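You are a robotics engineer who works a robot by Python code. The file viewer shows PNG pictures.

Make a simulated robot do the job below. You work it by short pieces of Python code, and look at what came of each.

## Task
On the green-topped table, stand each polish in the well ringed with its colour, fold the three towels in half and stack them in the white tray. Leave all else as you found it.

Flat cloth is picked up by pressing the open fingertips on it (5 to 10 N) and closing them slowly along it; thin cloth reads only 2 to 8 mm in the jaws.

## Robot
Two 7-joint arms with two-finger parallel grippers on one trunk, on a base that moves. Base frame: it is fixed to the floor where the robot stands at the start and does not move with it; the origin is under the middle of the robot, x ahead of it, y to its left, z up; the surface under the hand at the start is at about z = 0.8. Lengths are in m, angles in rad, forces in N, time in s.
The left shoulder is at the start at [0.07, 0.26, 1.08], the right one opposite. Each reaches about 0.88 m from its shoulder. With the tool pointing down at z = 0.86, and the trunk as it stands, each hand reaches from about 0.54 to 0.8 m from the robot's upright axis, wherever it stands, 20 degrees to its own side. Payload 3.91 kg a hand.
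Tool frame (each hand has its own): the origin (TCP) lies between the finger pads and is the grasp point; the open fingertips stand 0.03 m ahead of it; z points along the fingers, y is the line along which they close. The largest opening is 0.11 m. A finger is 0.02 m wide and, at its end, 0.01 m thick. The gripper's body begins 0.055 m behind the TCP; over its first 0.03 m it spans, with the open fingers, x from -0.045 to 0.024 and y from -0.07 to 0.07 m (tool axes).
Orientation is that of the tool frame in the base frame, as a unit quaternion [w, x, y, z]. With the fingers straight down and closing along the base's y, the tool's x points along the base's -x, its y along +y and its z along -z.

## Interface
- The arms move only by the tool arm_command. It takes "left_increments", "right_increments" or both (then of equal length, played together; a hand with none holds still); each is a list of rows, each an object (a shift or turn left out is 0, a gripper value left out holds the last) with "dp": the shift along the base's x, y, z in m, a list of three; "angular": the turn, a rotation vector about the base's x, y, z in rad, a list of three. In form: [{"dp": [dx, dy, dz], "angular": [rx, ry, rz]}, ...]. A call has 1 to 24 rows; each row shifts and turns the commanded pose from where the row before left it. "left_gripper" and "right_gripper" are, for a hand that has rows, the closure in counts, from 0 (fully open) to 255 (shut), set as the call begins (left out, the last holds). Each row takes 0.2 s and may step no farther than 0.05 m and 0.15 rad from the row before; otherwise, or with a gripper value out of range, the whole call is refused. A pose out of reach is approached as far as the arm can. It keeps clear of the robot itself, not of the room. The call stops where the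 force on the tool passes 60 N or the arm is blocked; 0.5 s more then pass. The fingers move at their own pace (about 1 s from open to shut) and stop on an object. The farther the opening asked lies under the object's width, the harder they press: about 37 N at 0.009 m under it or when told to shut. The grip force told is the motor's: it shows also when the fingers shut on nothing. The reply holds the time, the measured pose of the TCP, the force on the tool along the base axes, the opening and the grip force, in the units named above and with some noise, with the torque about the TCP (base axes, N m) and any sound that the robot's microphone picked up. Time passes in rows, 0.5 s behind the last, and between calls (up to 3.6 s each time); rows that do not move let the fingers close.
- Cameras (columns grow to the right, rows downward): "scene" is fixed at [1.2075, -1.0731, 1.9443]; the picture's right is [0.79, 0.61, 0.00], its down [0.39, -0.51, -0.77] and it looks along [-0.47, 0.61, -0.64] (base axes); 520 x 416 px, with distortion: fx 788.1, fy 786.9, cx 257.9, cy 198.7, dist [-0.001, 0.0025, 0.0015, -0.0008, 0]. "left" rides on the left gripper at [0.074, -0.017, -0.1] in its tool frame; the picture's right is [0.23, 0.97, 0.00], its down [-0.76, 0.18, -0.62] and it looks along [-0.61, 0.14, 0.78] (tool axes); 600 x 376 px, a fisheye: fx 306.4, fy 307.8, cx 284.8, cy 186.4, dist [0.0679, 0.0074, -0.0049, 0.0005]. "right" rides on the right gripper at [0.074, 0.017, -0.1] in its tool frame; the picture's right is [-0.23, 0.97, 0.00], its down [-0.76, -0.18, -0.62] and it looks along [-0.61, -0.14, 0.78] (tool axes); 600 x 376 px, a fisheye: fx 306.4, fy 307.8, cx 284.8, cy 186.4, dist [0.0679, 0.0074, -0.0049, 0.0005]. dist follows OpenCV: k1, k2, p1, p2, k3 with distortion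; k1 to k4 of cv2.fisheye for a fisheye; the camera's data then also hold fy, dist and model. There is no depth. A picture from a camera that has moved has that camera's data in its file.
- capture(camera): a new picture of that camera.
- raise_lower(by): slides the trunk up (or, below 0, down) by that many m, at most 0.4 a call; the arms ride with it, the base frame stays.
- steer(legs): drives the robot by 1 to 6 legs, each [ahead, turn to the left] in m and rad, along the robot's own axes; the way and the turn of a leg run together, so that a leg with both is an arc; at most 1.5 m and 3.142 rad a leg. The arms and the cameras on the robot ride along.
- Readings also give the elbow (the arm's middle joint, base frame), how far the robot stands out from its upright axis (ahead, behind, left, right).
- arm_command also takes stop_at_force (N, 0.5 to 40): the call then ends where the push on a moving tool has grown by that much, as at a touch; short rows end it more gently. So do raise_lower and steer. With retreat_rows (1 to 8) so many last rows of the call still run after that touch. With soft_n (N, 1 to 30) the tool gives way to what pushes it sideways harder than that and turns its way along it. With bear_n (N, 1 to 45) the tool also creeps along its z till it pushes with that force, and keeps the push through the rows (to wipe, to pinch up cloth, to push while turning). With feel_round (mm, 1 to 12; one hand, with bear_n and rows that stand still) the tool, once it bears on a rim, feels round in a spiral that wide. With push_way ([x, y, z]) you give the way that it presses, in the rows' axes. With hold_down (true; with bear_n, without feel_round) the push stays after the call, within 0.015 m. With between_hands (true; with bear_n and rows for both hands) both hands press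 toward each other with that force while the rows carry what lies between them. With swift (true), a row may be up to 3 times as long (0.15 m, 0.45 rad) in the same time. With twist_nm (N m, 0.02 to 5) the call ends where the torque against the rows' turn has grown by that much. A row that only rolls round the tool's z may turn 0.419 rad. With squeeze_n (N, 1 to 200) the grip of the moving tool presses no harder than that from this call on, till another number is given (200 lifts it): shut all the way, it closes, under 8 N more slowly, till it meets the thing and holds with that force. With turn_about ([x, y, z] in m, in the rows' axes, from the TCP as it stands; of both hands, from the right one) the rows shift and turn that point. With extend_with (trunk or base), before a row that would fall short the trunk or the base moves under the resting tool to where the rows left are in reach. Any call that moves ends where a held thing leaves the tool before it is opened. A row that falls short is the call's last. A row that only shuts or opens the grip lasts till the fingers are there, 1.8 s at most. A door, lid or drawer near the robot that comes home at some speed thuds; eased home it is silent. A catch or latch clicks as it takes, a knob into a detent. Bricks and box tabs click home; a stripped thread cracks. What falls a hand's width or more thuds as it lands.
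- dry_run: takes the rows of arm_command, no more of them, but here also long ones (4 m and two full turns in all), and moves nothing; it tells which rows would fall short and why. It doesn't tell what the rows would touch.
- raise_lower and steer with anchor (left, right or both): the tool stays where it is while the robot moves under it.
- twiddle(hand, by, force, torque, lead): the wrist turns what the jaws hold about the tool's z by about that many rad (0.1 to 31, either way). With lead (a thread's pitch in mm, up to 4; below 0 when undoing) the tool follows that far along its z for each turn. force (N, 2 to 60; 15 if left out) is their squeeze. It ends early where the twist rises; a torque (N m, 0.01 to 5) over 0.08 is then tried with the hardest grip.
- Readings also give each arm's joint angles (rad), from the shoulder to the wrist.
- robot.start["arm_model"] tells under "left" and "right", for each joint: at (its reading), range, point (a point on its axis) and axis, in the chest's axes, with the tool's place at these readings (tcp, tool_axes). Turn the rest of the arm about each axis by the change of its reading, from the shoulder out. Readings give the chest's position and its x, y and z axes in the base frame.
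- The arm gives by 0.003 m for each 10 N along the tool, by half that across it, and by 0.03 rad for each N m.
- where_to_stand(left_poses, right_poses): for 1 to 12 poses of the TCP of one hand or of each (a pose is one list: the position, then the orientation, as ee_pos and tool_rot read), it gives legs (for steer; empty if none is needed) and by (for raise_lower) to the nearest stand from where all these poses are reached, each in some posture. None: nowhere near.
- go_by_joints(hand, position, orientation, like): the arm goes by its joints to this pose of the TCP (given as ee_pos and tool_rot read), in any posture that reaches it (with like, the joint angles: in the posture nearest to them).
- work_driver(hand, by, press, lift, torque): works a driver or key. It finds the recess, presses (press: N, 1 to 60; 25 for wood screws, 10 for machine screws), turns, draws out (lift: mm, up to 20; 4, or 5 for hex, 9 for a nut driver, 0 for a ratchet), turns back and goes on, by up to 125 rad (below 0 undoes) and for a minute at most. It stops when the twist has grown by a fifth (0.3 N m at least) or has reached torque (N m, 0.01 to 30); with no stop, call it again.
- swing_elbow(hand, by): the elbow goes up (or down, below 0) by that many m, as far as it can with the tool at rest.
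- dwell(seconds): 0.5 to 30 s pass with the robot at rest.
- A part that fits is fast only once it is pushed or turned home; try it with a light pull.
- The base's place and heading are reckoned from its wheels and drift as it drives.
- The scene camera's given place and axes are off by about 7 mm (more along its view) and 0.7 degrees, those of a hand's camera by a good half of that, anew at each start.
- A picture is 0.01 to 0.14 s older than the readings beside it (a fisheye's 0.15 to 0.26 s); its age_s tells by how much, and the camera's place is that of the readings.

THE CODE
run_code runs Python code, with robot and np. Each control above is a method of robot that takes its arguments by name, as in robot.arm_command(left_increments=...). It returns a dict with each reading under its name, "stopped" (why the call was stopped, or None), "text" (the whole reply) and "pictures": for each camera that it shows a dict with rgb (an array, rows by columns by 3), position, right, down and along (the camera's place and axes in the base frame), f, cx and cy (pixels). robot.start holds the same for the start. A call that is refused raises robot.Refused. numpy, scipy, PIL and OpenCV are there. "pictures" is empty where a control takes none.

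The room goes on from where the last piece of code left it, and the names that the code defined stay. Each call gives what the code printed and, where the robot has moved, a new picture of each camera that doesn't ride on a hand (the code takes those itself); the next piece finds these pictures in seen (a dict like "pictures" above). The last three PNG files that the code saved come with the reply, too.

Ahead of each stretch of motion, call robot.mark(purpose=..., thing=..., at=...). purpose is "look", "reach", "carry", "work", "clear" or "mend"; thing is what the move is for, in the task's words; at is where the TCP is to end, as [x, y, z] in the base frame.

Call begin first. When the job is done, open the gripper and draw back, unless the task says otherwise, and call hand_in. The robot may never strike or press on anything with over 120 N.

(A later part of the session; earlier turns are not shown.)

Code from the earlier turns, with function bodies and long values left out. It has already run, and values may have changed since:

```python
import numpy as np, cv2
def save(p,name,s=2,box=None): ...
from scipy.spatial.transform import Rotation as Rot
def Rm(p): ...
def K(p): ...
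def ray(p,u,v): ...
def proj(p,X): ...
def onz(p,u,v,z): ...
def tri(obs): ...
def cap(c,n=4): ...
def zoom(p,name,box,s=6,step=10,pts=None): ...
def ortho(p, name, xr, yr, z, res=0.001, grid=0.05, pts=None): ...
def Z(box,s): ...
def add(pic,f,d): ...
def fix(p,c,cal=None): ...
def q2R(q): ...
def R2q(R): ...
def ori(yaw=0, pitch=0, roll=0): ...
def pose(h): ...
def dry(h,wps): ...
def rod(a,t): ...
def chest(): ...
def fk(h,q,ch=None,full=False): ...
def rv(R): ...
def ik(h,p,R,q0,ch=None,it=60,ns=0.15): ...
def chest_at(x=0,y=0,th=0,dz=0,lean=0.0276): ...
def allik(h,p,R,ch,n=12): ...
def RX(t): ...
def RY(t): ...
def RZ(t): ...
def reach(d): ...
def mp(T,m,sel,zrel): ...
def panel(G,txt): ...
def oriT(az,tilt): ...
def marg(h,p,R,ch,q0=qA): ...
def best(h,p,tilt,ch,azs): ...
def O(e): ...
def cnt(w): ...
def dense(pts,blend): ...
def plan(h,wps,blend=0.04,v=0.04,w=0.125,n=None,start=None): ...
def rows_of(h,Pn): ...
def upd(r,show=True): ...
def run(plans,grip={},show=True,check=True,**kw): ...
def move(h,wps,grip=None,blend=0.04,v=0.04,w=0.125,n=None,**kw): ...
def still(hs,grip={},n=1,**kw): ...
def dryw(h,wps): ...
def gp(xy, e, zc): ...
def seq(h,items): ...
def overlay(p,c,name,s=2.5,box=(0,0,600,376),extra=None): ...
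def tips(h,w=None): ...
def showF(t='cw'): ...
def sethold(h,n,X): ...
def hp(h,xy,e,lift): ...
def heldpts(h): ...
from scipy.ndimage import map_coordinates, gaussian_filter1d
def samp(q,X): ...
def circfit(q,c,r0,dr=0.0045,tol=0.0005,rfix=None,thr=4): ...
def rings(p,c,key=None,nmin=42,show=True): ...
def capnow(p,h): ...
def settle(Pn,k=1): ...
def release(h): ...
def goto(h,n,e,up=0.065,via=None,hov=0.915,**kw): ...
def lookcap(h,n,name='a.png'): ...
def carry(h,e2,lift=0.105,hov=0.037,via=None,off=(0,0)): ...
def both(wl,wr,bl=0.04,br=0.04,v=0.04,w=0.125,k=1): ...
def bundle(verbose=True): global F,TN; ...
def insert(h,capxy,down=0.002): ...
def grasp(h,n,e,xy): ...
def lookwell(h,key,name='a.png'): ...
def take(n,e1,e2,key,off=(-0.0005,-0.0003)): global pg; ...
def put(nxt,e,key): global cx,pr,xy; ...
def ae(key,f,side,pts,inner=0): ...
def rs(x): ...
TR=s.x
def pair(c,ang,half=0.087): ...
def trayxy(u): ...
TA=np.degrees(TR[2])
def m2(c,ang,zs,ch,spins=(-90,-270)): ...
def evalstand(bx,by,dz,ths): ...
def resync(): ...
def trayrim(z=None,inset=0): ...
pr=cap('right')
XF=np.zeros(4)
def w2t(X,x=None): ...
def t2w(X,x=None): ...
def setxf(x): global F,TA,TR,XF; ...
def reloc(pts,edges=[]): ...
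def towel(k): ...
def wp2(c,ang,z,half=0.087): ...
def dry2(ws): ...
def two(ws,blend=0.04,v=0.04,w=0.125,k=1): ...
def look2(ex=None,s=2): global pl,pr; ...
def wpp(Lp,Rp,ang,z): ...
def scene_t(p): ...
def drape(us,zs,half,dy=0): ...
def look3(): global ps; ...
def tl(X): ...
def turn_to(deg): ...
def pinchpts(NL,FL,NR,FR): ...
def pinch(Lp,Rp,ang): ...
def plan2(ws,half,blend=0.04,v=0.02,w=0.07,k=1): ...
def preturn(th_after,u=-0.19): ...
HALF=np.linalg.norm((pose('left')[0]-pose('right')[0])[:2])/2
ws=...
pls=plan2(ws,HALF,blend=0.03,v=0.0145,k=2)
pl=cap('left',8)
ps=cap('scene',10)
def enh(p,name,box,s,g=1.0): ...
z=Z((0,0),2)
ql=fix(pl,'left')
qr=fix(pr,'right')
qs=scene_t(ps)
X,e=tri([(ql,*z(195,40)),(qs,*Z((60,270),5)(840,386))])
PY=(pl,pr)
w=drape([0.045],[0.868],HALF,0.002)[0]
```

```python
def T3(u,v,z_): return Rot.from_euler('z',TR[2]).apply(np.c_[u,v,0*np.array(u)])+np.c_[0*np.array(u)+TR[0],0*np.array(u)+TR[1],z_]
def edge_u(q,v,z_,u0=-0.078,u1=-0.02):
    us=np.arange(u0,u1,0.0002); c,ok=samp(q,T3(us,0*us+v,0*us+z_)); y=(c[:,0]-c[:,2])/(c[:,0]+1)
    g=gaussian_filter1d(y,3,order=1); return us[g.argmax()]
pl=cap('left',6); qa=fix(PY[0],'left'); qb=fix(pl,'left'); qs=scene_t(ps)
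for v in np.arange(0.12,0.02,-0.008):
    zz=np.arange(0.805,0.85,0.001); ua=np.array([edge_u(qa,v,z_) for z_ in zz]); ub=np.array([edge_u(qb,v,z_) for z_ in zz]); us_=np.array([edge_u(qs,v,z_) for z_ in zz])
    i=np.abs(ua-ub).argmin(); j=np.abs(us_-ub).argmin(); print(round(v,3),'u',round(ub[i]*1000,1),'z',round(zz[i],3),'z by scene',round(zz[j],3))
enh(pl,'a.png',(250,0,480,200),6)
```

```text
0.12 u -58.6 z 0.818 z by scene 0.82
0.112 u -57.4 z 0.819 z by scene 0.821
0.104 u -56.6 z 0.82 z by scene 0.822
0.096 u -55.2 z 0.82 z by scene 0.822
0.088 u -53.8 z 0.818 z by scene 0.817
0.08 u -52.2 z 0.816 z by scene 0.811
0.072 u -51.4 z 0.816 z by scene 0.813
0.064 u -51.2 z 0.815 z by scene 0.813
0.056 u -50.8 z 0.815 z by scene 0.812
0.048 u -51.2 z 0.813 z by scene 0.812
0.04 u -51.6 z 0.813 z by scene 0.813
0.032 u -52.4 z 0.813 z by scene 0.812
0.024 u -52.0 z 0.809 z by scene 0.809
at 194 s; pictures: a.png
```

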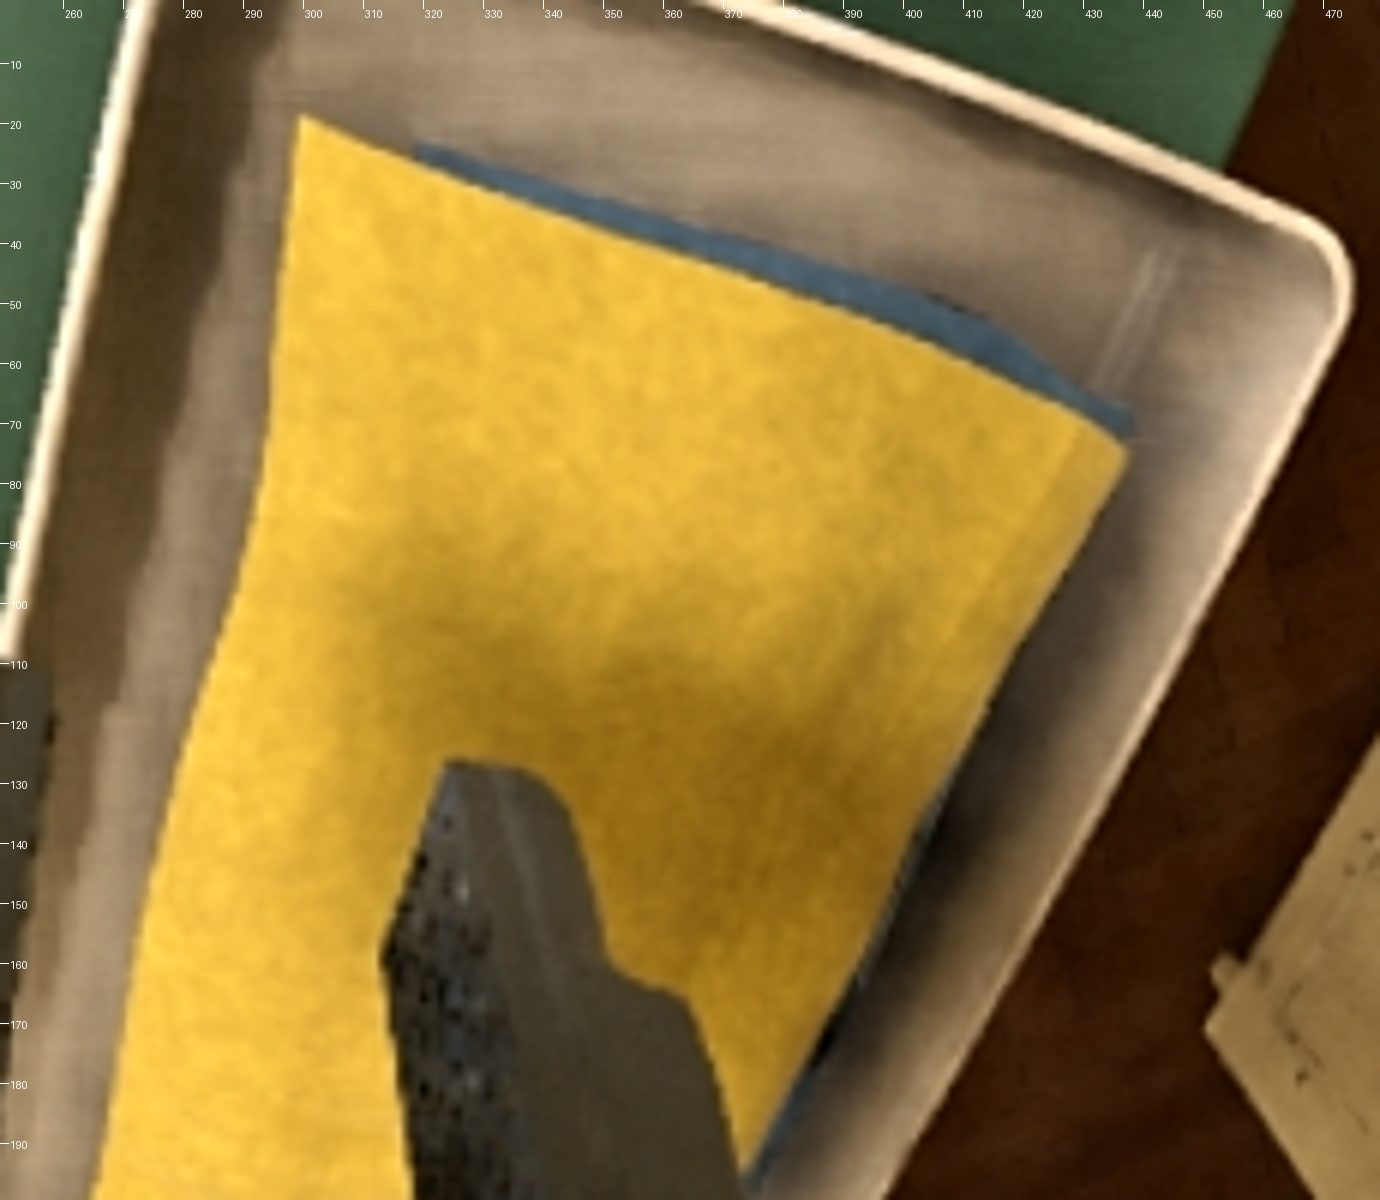

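```python
pr=cap('right',6); qa2=fix(PY[1],'right'); qb2=fix(pr,'right')
for v in np.arange(-0.118,-0.02,0.008):
    zz=np.arange(0.805,0.85,0.001); ua=np.array([edge_u(qa2,v,z_) for z_ in zz]); ub=np.array([edge_u(qb2,v,z_) for z_ in zz])
    i=np.abs(ua-ub).argmin(); print(round(v,3),'u',round(ub[i]*1000,1),'z',round(zz[i],3))
from scipy.ndimage import gaussian_filter, uniform_filter
def sweep(qa,qb,ur,vr,zs,win=15,res=0.001):
    U,V=np.meshgrid(np.arange(ur[1],ur[0],-res),np.arange(vr[1],vr[0],-res),indexing='ij'); sc_=[]
    for z_ in zs:
        X=T3(U.ravel(),V.ravel(),0*U.ravel()+z_); ims=[]
        for q in (qa,qb):
            g=samp(q,X)[0].sum(1).reshape(U.shape); g=gaussian_filter(g,0.7)-gaussian_filter(g,3); ims.append(g)
        a,b=ims; sc_.append(uniform_filter(a*b,win)/np.sqrt(uniform_filter(a*a,win)*uniform_filter(b*b,win)+1e-6))
    sc_=np.array(sc_); return np.array(zs)[sc_.argmax(0)],sc_.max(0),U,V
zs=np.arange(0.805,0.845,0.001)
for qa_,qb_,vr in [(qa,qb,(0.03,0.13)),(qa2,qb2,(-0.13,-0.03))]:
    Zm,Sc,U,V=sweep(qa_,qb_,(-0.055,0.03),vr,zs,win=17)
    print('v    ',np.round(V[0,8::8]*1000).astype(int))
    for i in range(8,U.shape[0]-4,8): print('%5.0f'%(U[i,0]*1000),np.where(Sc[i,8::8]>0.45,np.round((Zm[i,8::8]-0.8)*1000),-1).astype(int))
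```

```text
-0.118 u -51.0 z 0.812
-0.11 u -50.6 z 0.812
-0.102 u -50.2 z 0.811
-0.094 u -49.4 z 0.811
-0.086 u -48.8 z 0.811
-0.078 u -48.4 z 0.811
-0.07 u -48.2 z 0.811
-0.062 u -48.0 z 0.811
-0.054 u -48.0 z 0.811
-0.046 u -48.8 z 0.812
-0.038 u -49.2 z 0.811
-0.03 u -50.0 z 0.812
-0.022 u -50.6 z 0.811
v     [122 114 106  98  90  82  74  66  58  50  42  34]
   22 [27 26 24 24 22 -1 -1 -1 -1 -1 21 -1]
   14 [27 26 24 24 22 -1 -1 -1 -1 -1 -1 22]
    6 [28 27 24 24 23 23 -1 22 22 -1 -1 -1]
   -2 [33 28 24 23 23 22 22 22 22 22 -1 -1]
  -10 [32 28 24 23 23 22 21 22 22 22 -1 -1]
  -18 [30 26 23 23 23 22 22 22 22 21 -1 -1]
  -26 [29 26 23 23 23 23 23 22 21 21 21 21]
  -34 [26 24 23 23 23 23 22 22 21 20 20 20]
  -42 [24 22 22 21 18 17 17 16 16 15 14 14]
  -50 [22 21 -1 19 18 17 17 16 16 15 14 14]
v     [ -38  -46  -54  -62  -70  -78  -86  -94 -102 -110 -118 -126]
   22 [21 21 21 21 21 19 20 20 20 22 11 15]
   14 [19 21 21 21 20 20 20 20 21  5  8 13]
    6 [18 21 21 21 21 20 20 20 21  6  8 12]
   -2 [18 21 22 21 21 20 20 21 22  9 12 13]
  -10 [19 22 22 21 20 20 21 21 22 13 13 13]
  -18 [22 22 22 21 20 20 20 21 22 13 15 15]
  -26 [21 21 21 20 20 20 20 20 20 14 16  5]
  -34 [19 20 20 18 18 18 18 18 18 17 15  5]
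  -42 [13 13 14 13 13 12 12 25 25 28 17 17]
  -50 [13 13 30 13 13 12 11 31 31 30 29 17]
at 194 s; pictures: none, as the robot has not moved
```

```python
c,ang=towel('p')
robot.mark(purpose='reach',thing='pink towel',at=wp2(c,ang,0.834)[1][0].tolist())
r=turn_to(46.5); look2()
print(dry2([wp2(c,ang,0.93),wp2(c,ang,0.83),wp2(c,ang,0.98)]))
```

```text
l p [0.4467, 0.0719, 0.9796] F [0.1, 0.1, 0.3] w 0.03 gf 0.0 q [ 1.88  0.02 -1.95  1.64 -1.18  0.28  1.8 ] aerr 1.026
r p [0.5892, -0.0243, 0.9794] F [0.2, -0.1, 0.5] w 0.0301 gf 0.0 q [ 1.88  0.3  -2.    1.7  -1.2   0.25  1.2 ] aerr 1.018
t 197.4 stopped None 
[0.1069, -0.3009, 0.784] [[0.7096, 0.7047, -0.0002], [-0.7047, 0.7096, 0.0007], [0.0006, -0.0003, 1.0]] {'left': array([ 55.921,   0.   , -90.   ]), 'right': array([  55.449,    0.   , -270.   ])}
every row is in reach
at 197 s; pictures: scene, a.png, b.png
```

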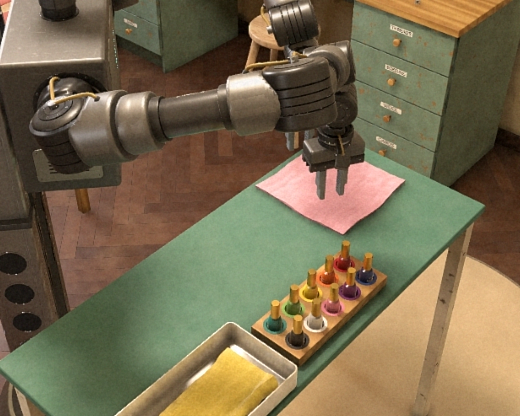

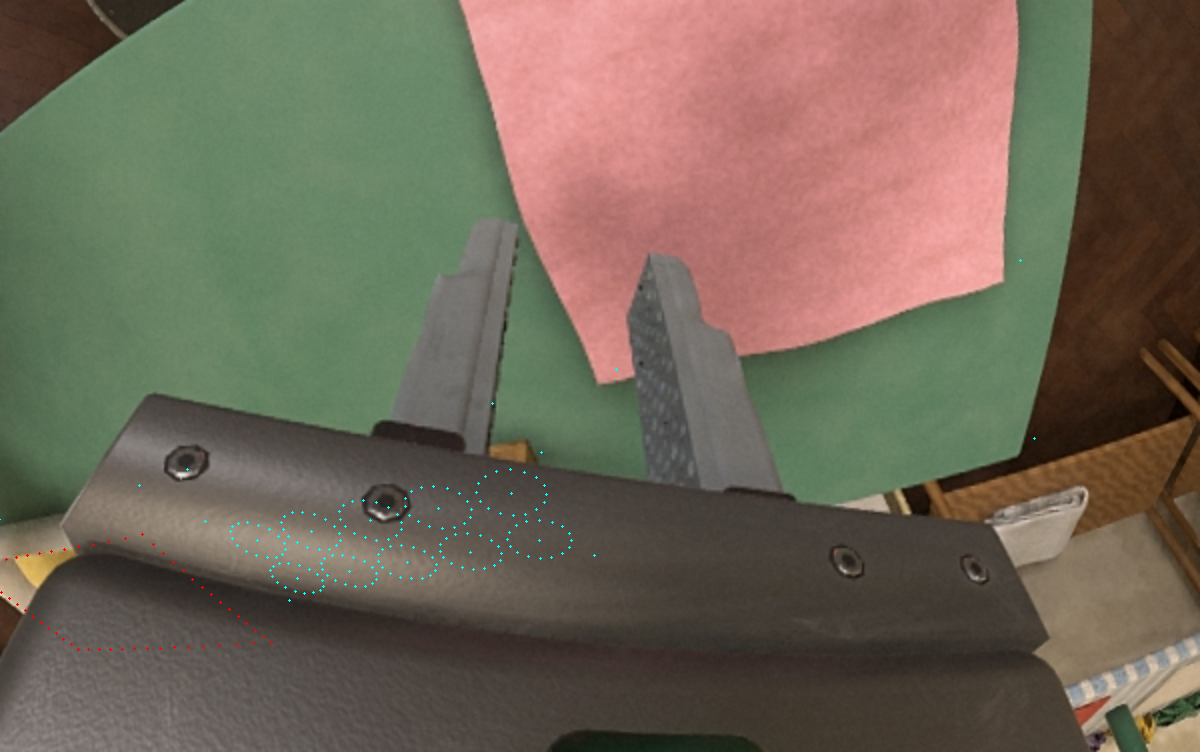

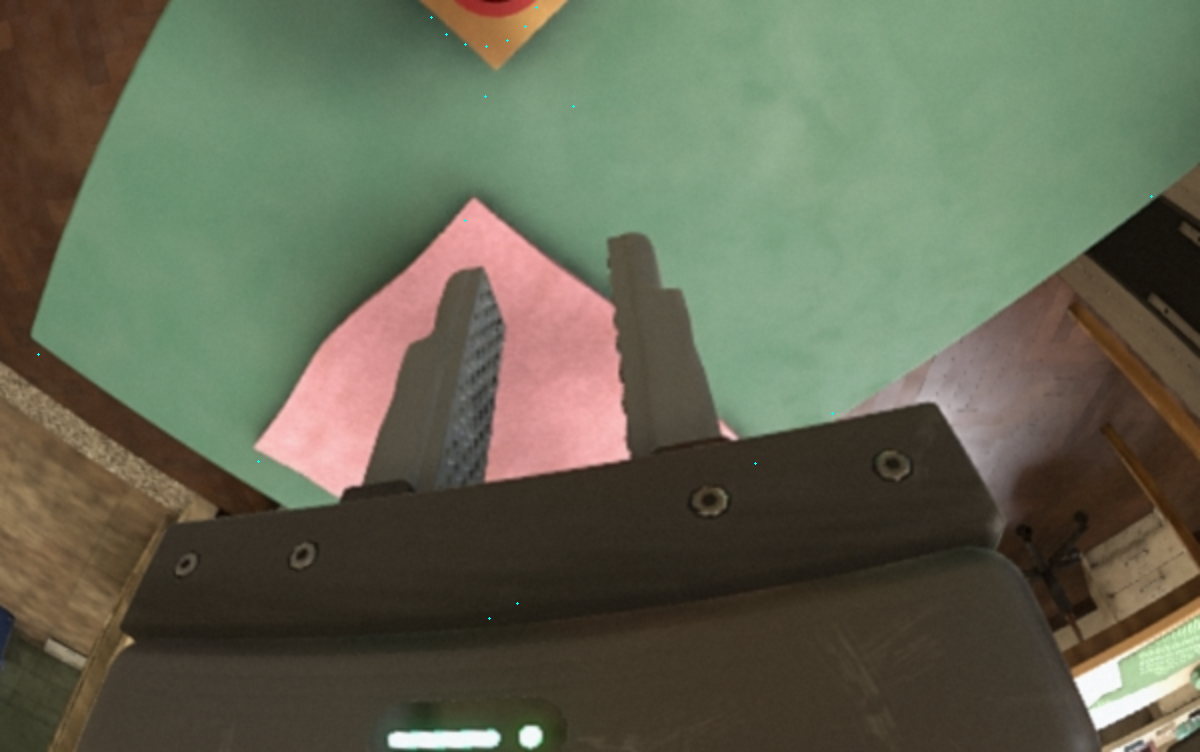

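```python
z=Z((0,0),2); ql=fix(pl,'left'); qr=fix(pr,'right'); XF_tray=XF.copy()
reloc([(ql,k,z(*v)) for k,v in dict(t_pFR=(598,384),t_pFL=(1003,281),b_FL=(1020,457)).items()]+[(qr,k,z(*v)) for k,v in dict(k_NL=(497,70),t_pFR=(475,197),t_pFL=(255,446),b_FL=(32,337)).items()])
c,ang=towel('p')
pls=plan2([(c,ang,0.955),(c,ang,0.905)],0.087,blend=0.05,v=0.035,w=0.11); print(len(pls['left']))
r=run(pls,{'left':0.052,'right':0.052}); look2()
```

```text
XF mm [ 5.7 -2.  -8.9  0.9] res [-0.8  0.9 -0.2 -0.1  4.4  3.3 -0.4  1.5 -0.4 -0.5 -0.1 -4.3 -2.5 -0.8  0.5]
13
l p [0.4809, 0.2506, 0.9049] F [0.0, 0.1, 0.2] w 0.052 gf 0.1 q [ 1.69  0.01 -2.22  0.93 -1.1   0.48  0.17] aerr 0.003
r p [0.4719, 0.0764, 0.9049] F [0.2, -0.4, 0.1] w 0.0521 gf 0.1 q [ 1.68 -0.08 -1.95  1.39 -1.21  0.18  2.31] aerr 0.003
t 200.6 stopped None {"left joints allow a turn about the tool's z of": [3.491, -3.142], "right joints allow a turn about the tool's z of": [0.698, -5.585]}
at 201 s; pictures: scene, a.png, b.png
```

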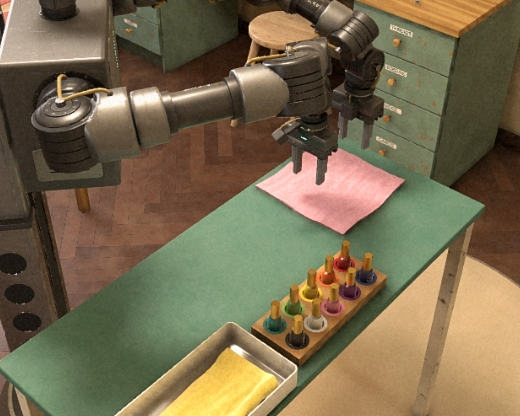

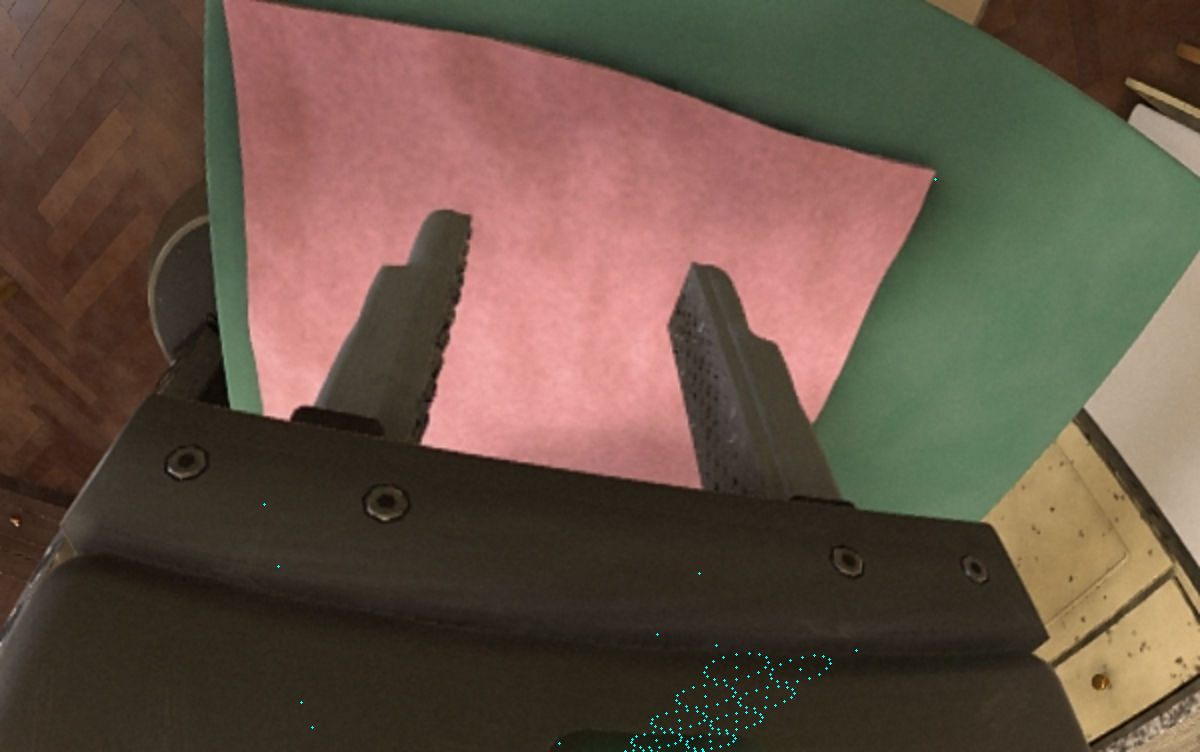

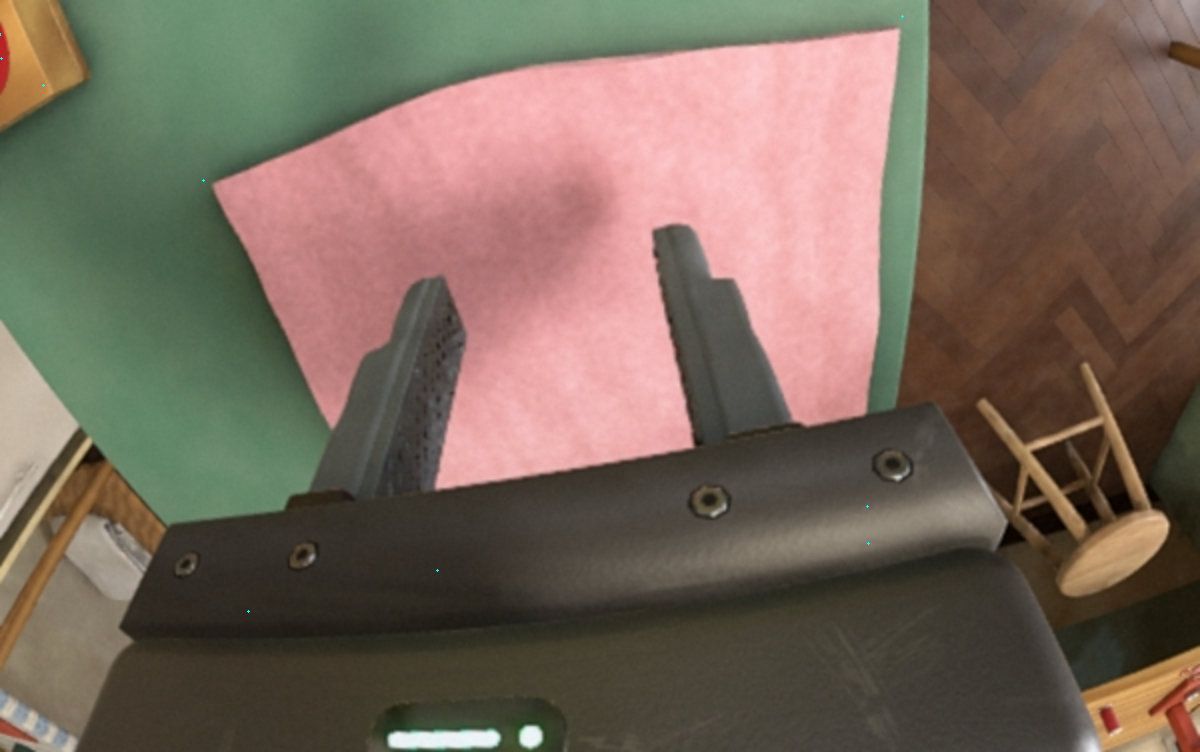

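```python
Lp,Rp,ang=pinchpts((223,-3),(935,171),(900,29),(213,185)); Lp=Lp-[0.002,0]; Rp=Rp-[0.002,0]
assert np.linalg.norm(Lp-pose('left')[0][:2])<0.01 and np.linalg.norm(Rp-pose('right')[0][:2])<0.01
pinch(Lp,Rp,ang); look2()
```

```text
0.2515232306814661 0.2508011588840934 0.24760768927650723 -3.174979214772634
[0.482 0.252] [0.473 0.079] [0.481 0.251 0.905] [0.472 0.076 0.905]
l p [0.48, 0.2517, 0.8334] F [0.2, 0.3, 7.3] w 0.052 gf 0.2 q [ 1.53 -0.03 -2.21  0.77 -1.06  0.41  0.08] aerr 0.006
r p [0.4704, 0.0785, 0.8335] F [1.0, -0.5, 5.7] w 0.0521 gf 0.0 q [ 1.54 -0.11 -2.02  1.26 -1.14  0.1   2.25] aerr 0.005
t 203.3 stopped None {'left_mean force': [0.23, 0.25, 2.54], 'right_mean force': [0.35, -0.35, 2.02], "left joints allow a turn about the tool's z of": [3.316, -3.491], "right joints allow a turn about the tool's z of": [0.873, -5.585]}
l p [0.4803, 0.2509, 0.8334] F [0.2, -0.3, 7.2] w 0.0086 gf 23.1 q [ 1.53 -0.03 -2.21  0.76 -1.07  0.41  0.08] aerr 0.005
r p [0.4703, 0.0787, 0.8343] F [-0.3, 1.0, 6.7] w 0.005 gf 23.8 q [ 1.54 -0.11 -2.01  1.27 -1.14  0.1   2.24] aerr 0.004
t 206.4 stopped None {'left_mean force': [0.05, -0.1, 7.32], 'right_mean force': [-0.16, 1.08, 7.34], "left joints allow a turn about the tool's z of": [3.316, -3.491], "right joints allow a turn about the tool's z of": [0.873, -5.585]}
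at 206 s; pictures: scene, a.png, b.png
```

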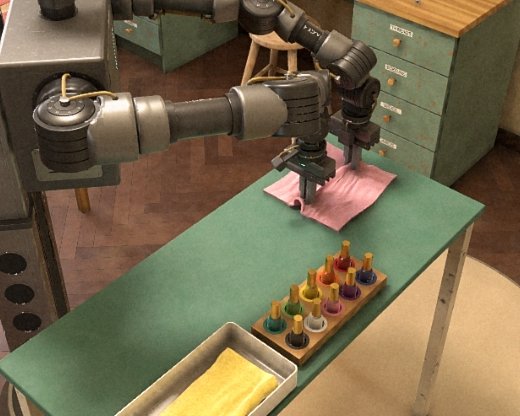

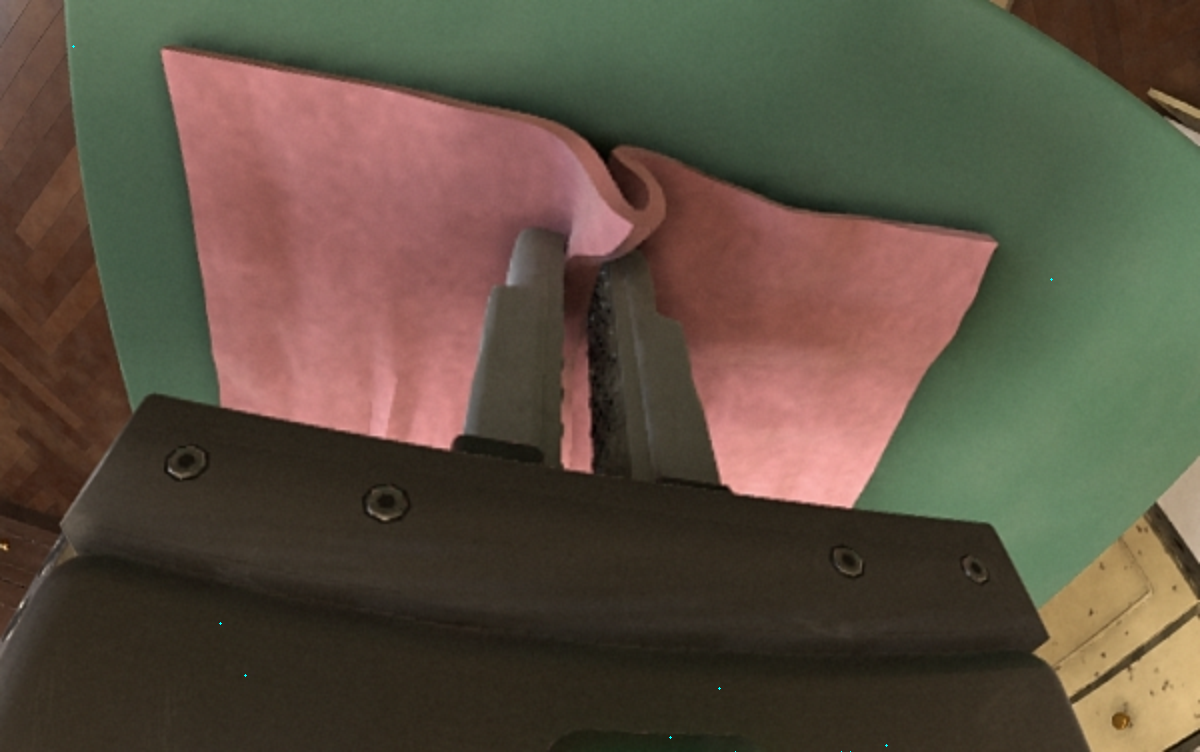

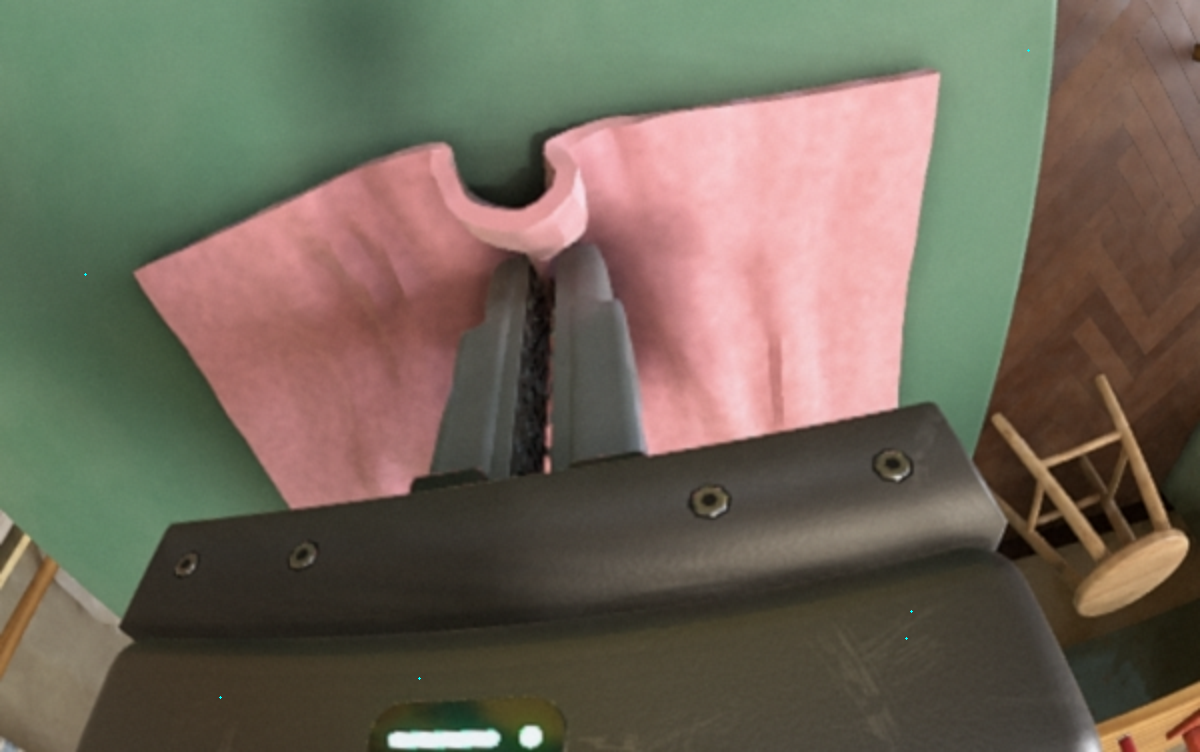

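```python
XF_pink=XF.copy(); setxf(XF_tray)
HALF=np.linalg.norm((pose('left')[0]-pose('right')[0])[:2])/2
c0_=(pose('left')[0]+pose('right')[0])[:2]/2; c1,a1=preturn(-14.5); print(c1,a1,HALF); setxf(XF_pink)
pls=plan2([(c0_,ang,0.99),(c1,a1,0.997)],HALF,blend=0.035,v=0.02,w=0.085); print(len(pls['left']))
robot.mark(purpose='work',thing='pink towel (fold in half)',at=pls['right'][-1][:3].tolist())
r=run(pls); look2()
```

```text
[ 0.442 -0.084] 56.537425815677274 0.08624505782942
23
l p [0.37, -0.0349, 0.9931] F [1.2, -0.4, -0.2] w 0.0048 gf 23.6 q [ 1.89 -0.03 -1.77  2.06 -1.23  0.19  2.29] aerr 0.003
r p [0.5138, -0.1319, 0.9927] F [-0.5, 0.5, 0.7] w 0.0046 gf 21.8 q [ 1.99  0.42 -1.99  2.27 -1.15  0.15  1.59] aerr 0.006
t 211.3 stopped None {"left joints allow a turn about the tool's z of": [5.411, -0.698], "right joints allow a turn about the tool's z of": [1.396, -4.538]}
at 211 s; pictures: scene, a.png, b.png
```

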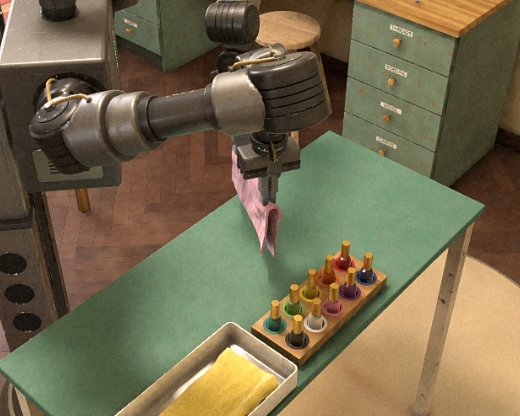

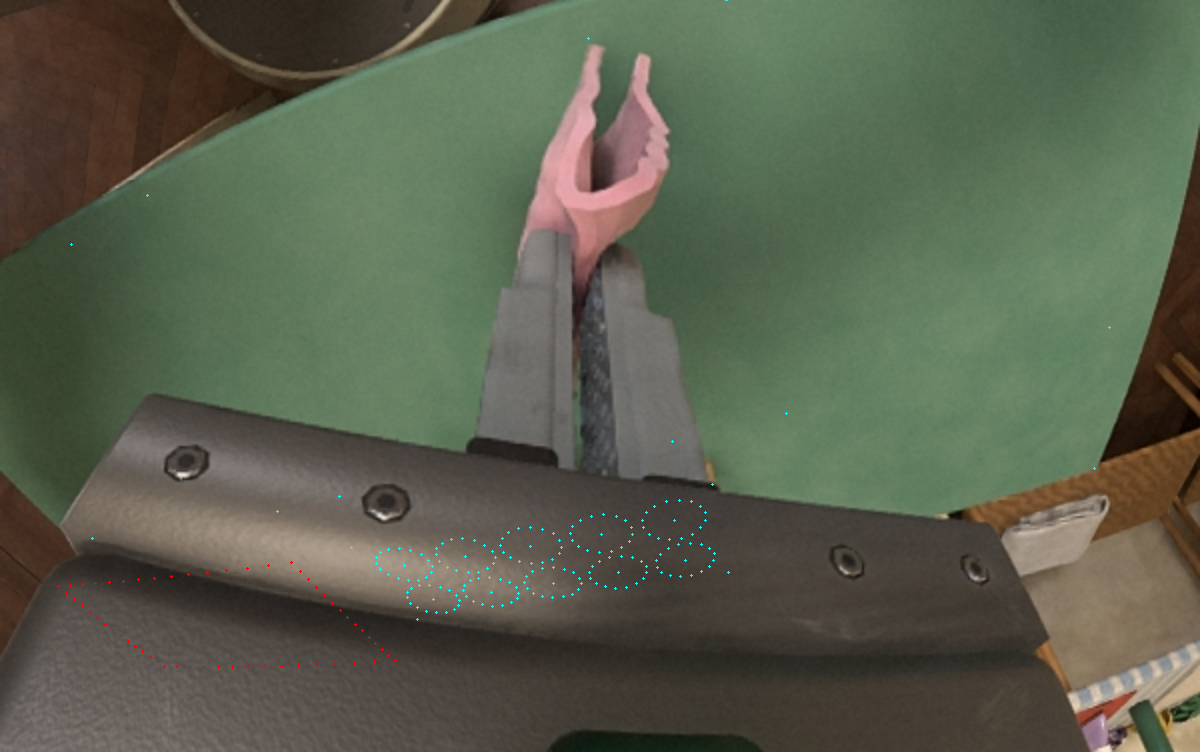

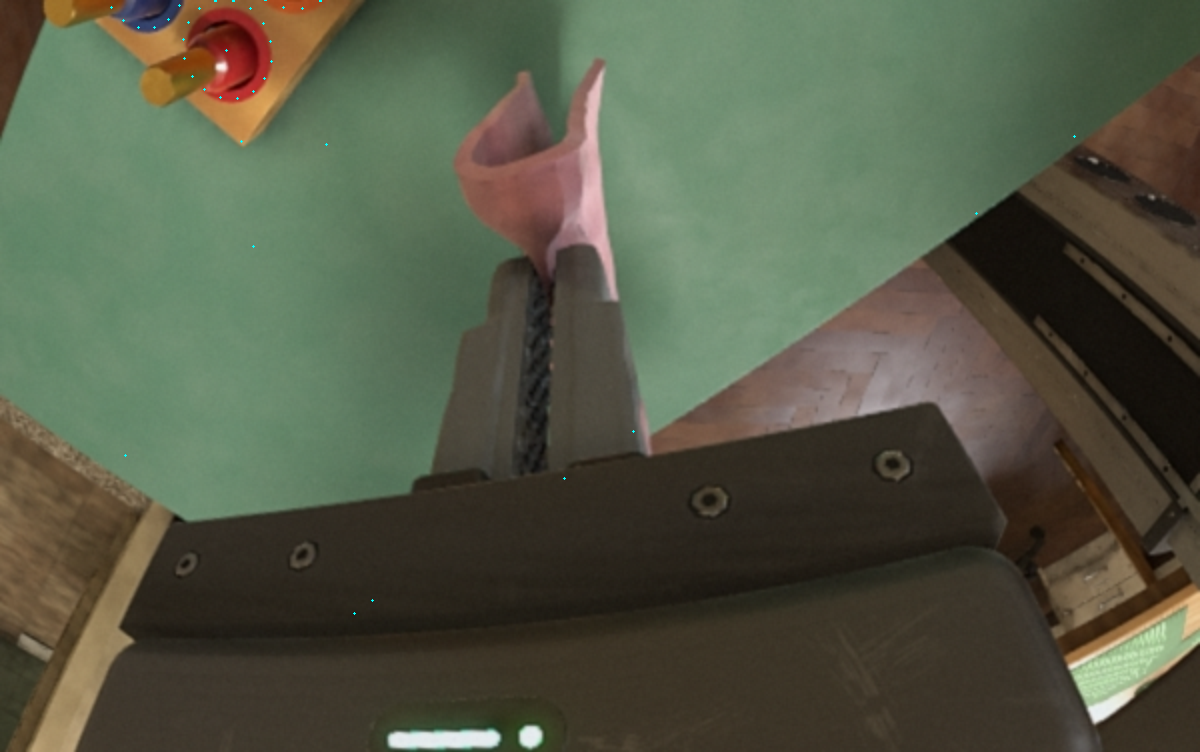

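```python
setxf(XF_tray)
robot.mark(purpose='carry',thing='pink towel',at=drape([0.047],[0.878],HALF)[0][1][0].tolist())
r=turn_to(-14.5); pl=cap('left',6); pr=cap('right',6); ps=cap('scene',4)
overlay(pl,'left','a.png',s=4,box=(250,0,600,280),extra=trayrim()); overlay(pr,'right','b.png',s=4,box=(0,0,350,280),extra=trayrim()); zoom(ps,'c.png',(0,230,320,416),5)
```

```text
l p [0.4675, -0.3856, 0.9927] F [0.2, -0.6, 0.0] w 0.0048 gf 22.6 q [ 1.89 -0.03 -1.77  2.06 -1.23  0.19  2.28] aerr 1.024
r p [0.4606, -0.5584, 0.9932] F [0.1, 0.2, 0.2] w 0.0044 gf 21.4 q [ 1.99  0.42 -1.98  2.27 -1.15  0.15  1.59] aerr 1.015
t 214.9 stopped None 
[0.1046, -0.2981, -0.234] [[0.9723, -0.2336, -0.0001], [0.2336, 0.9723, 0.0004], [0.0, -0.0004, 1.0]] {'left': array([ -2.107,   0.   , -90.   ]), 'right': array([  -1.621,    0.   , -270.   ])}
at 215 s; pictures: scene, a.png, b.png, c.png
```

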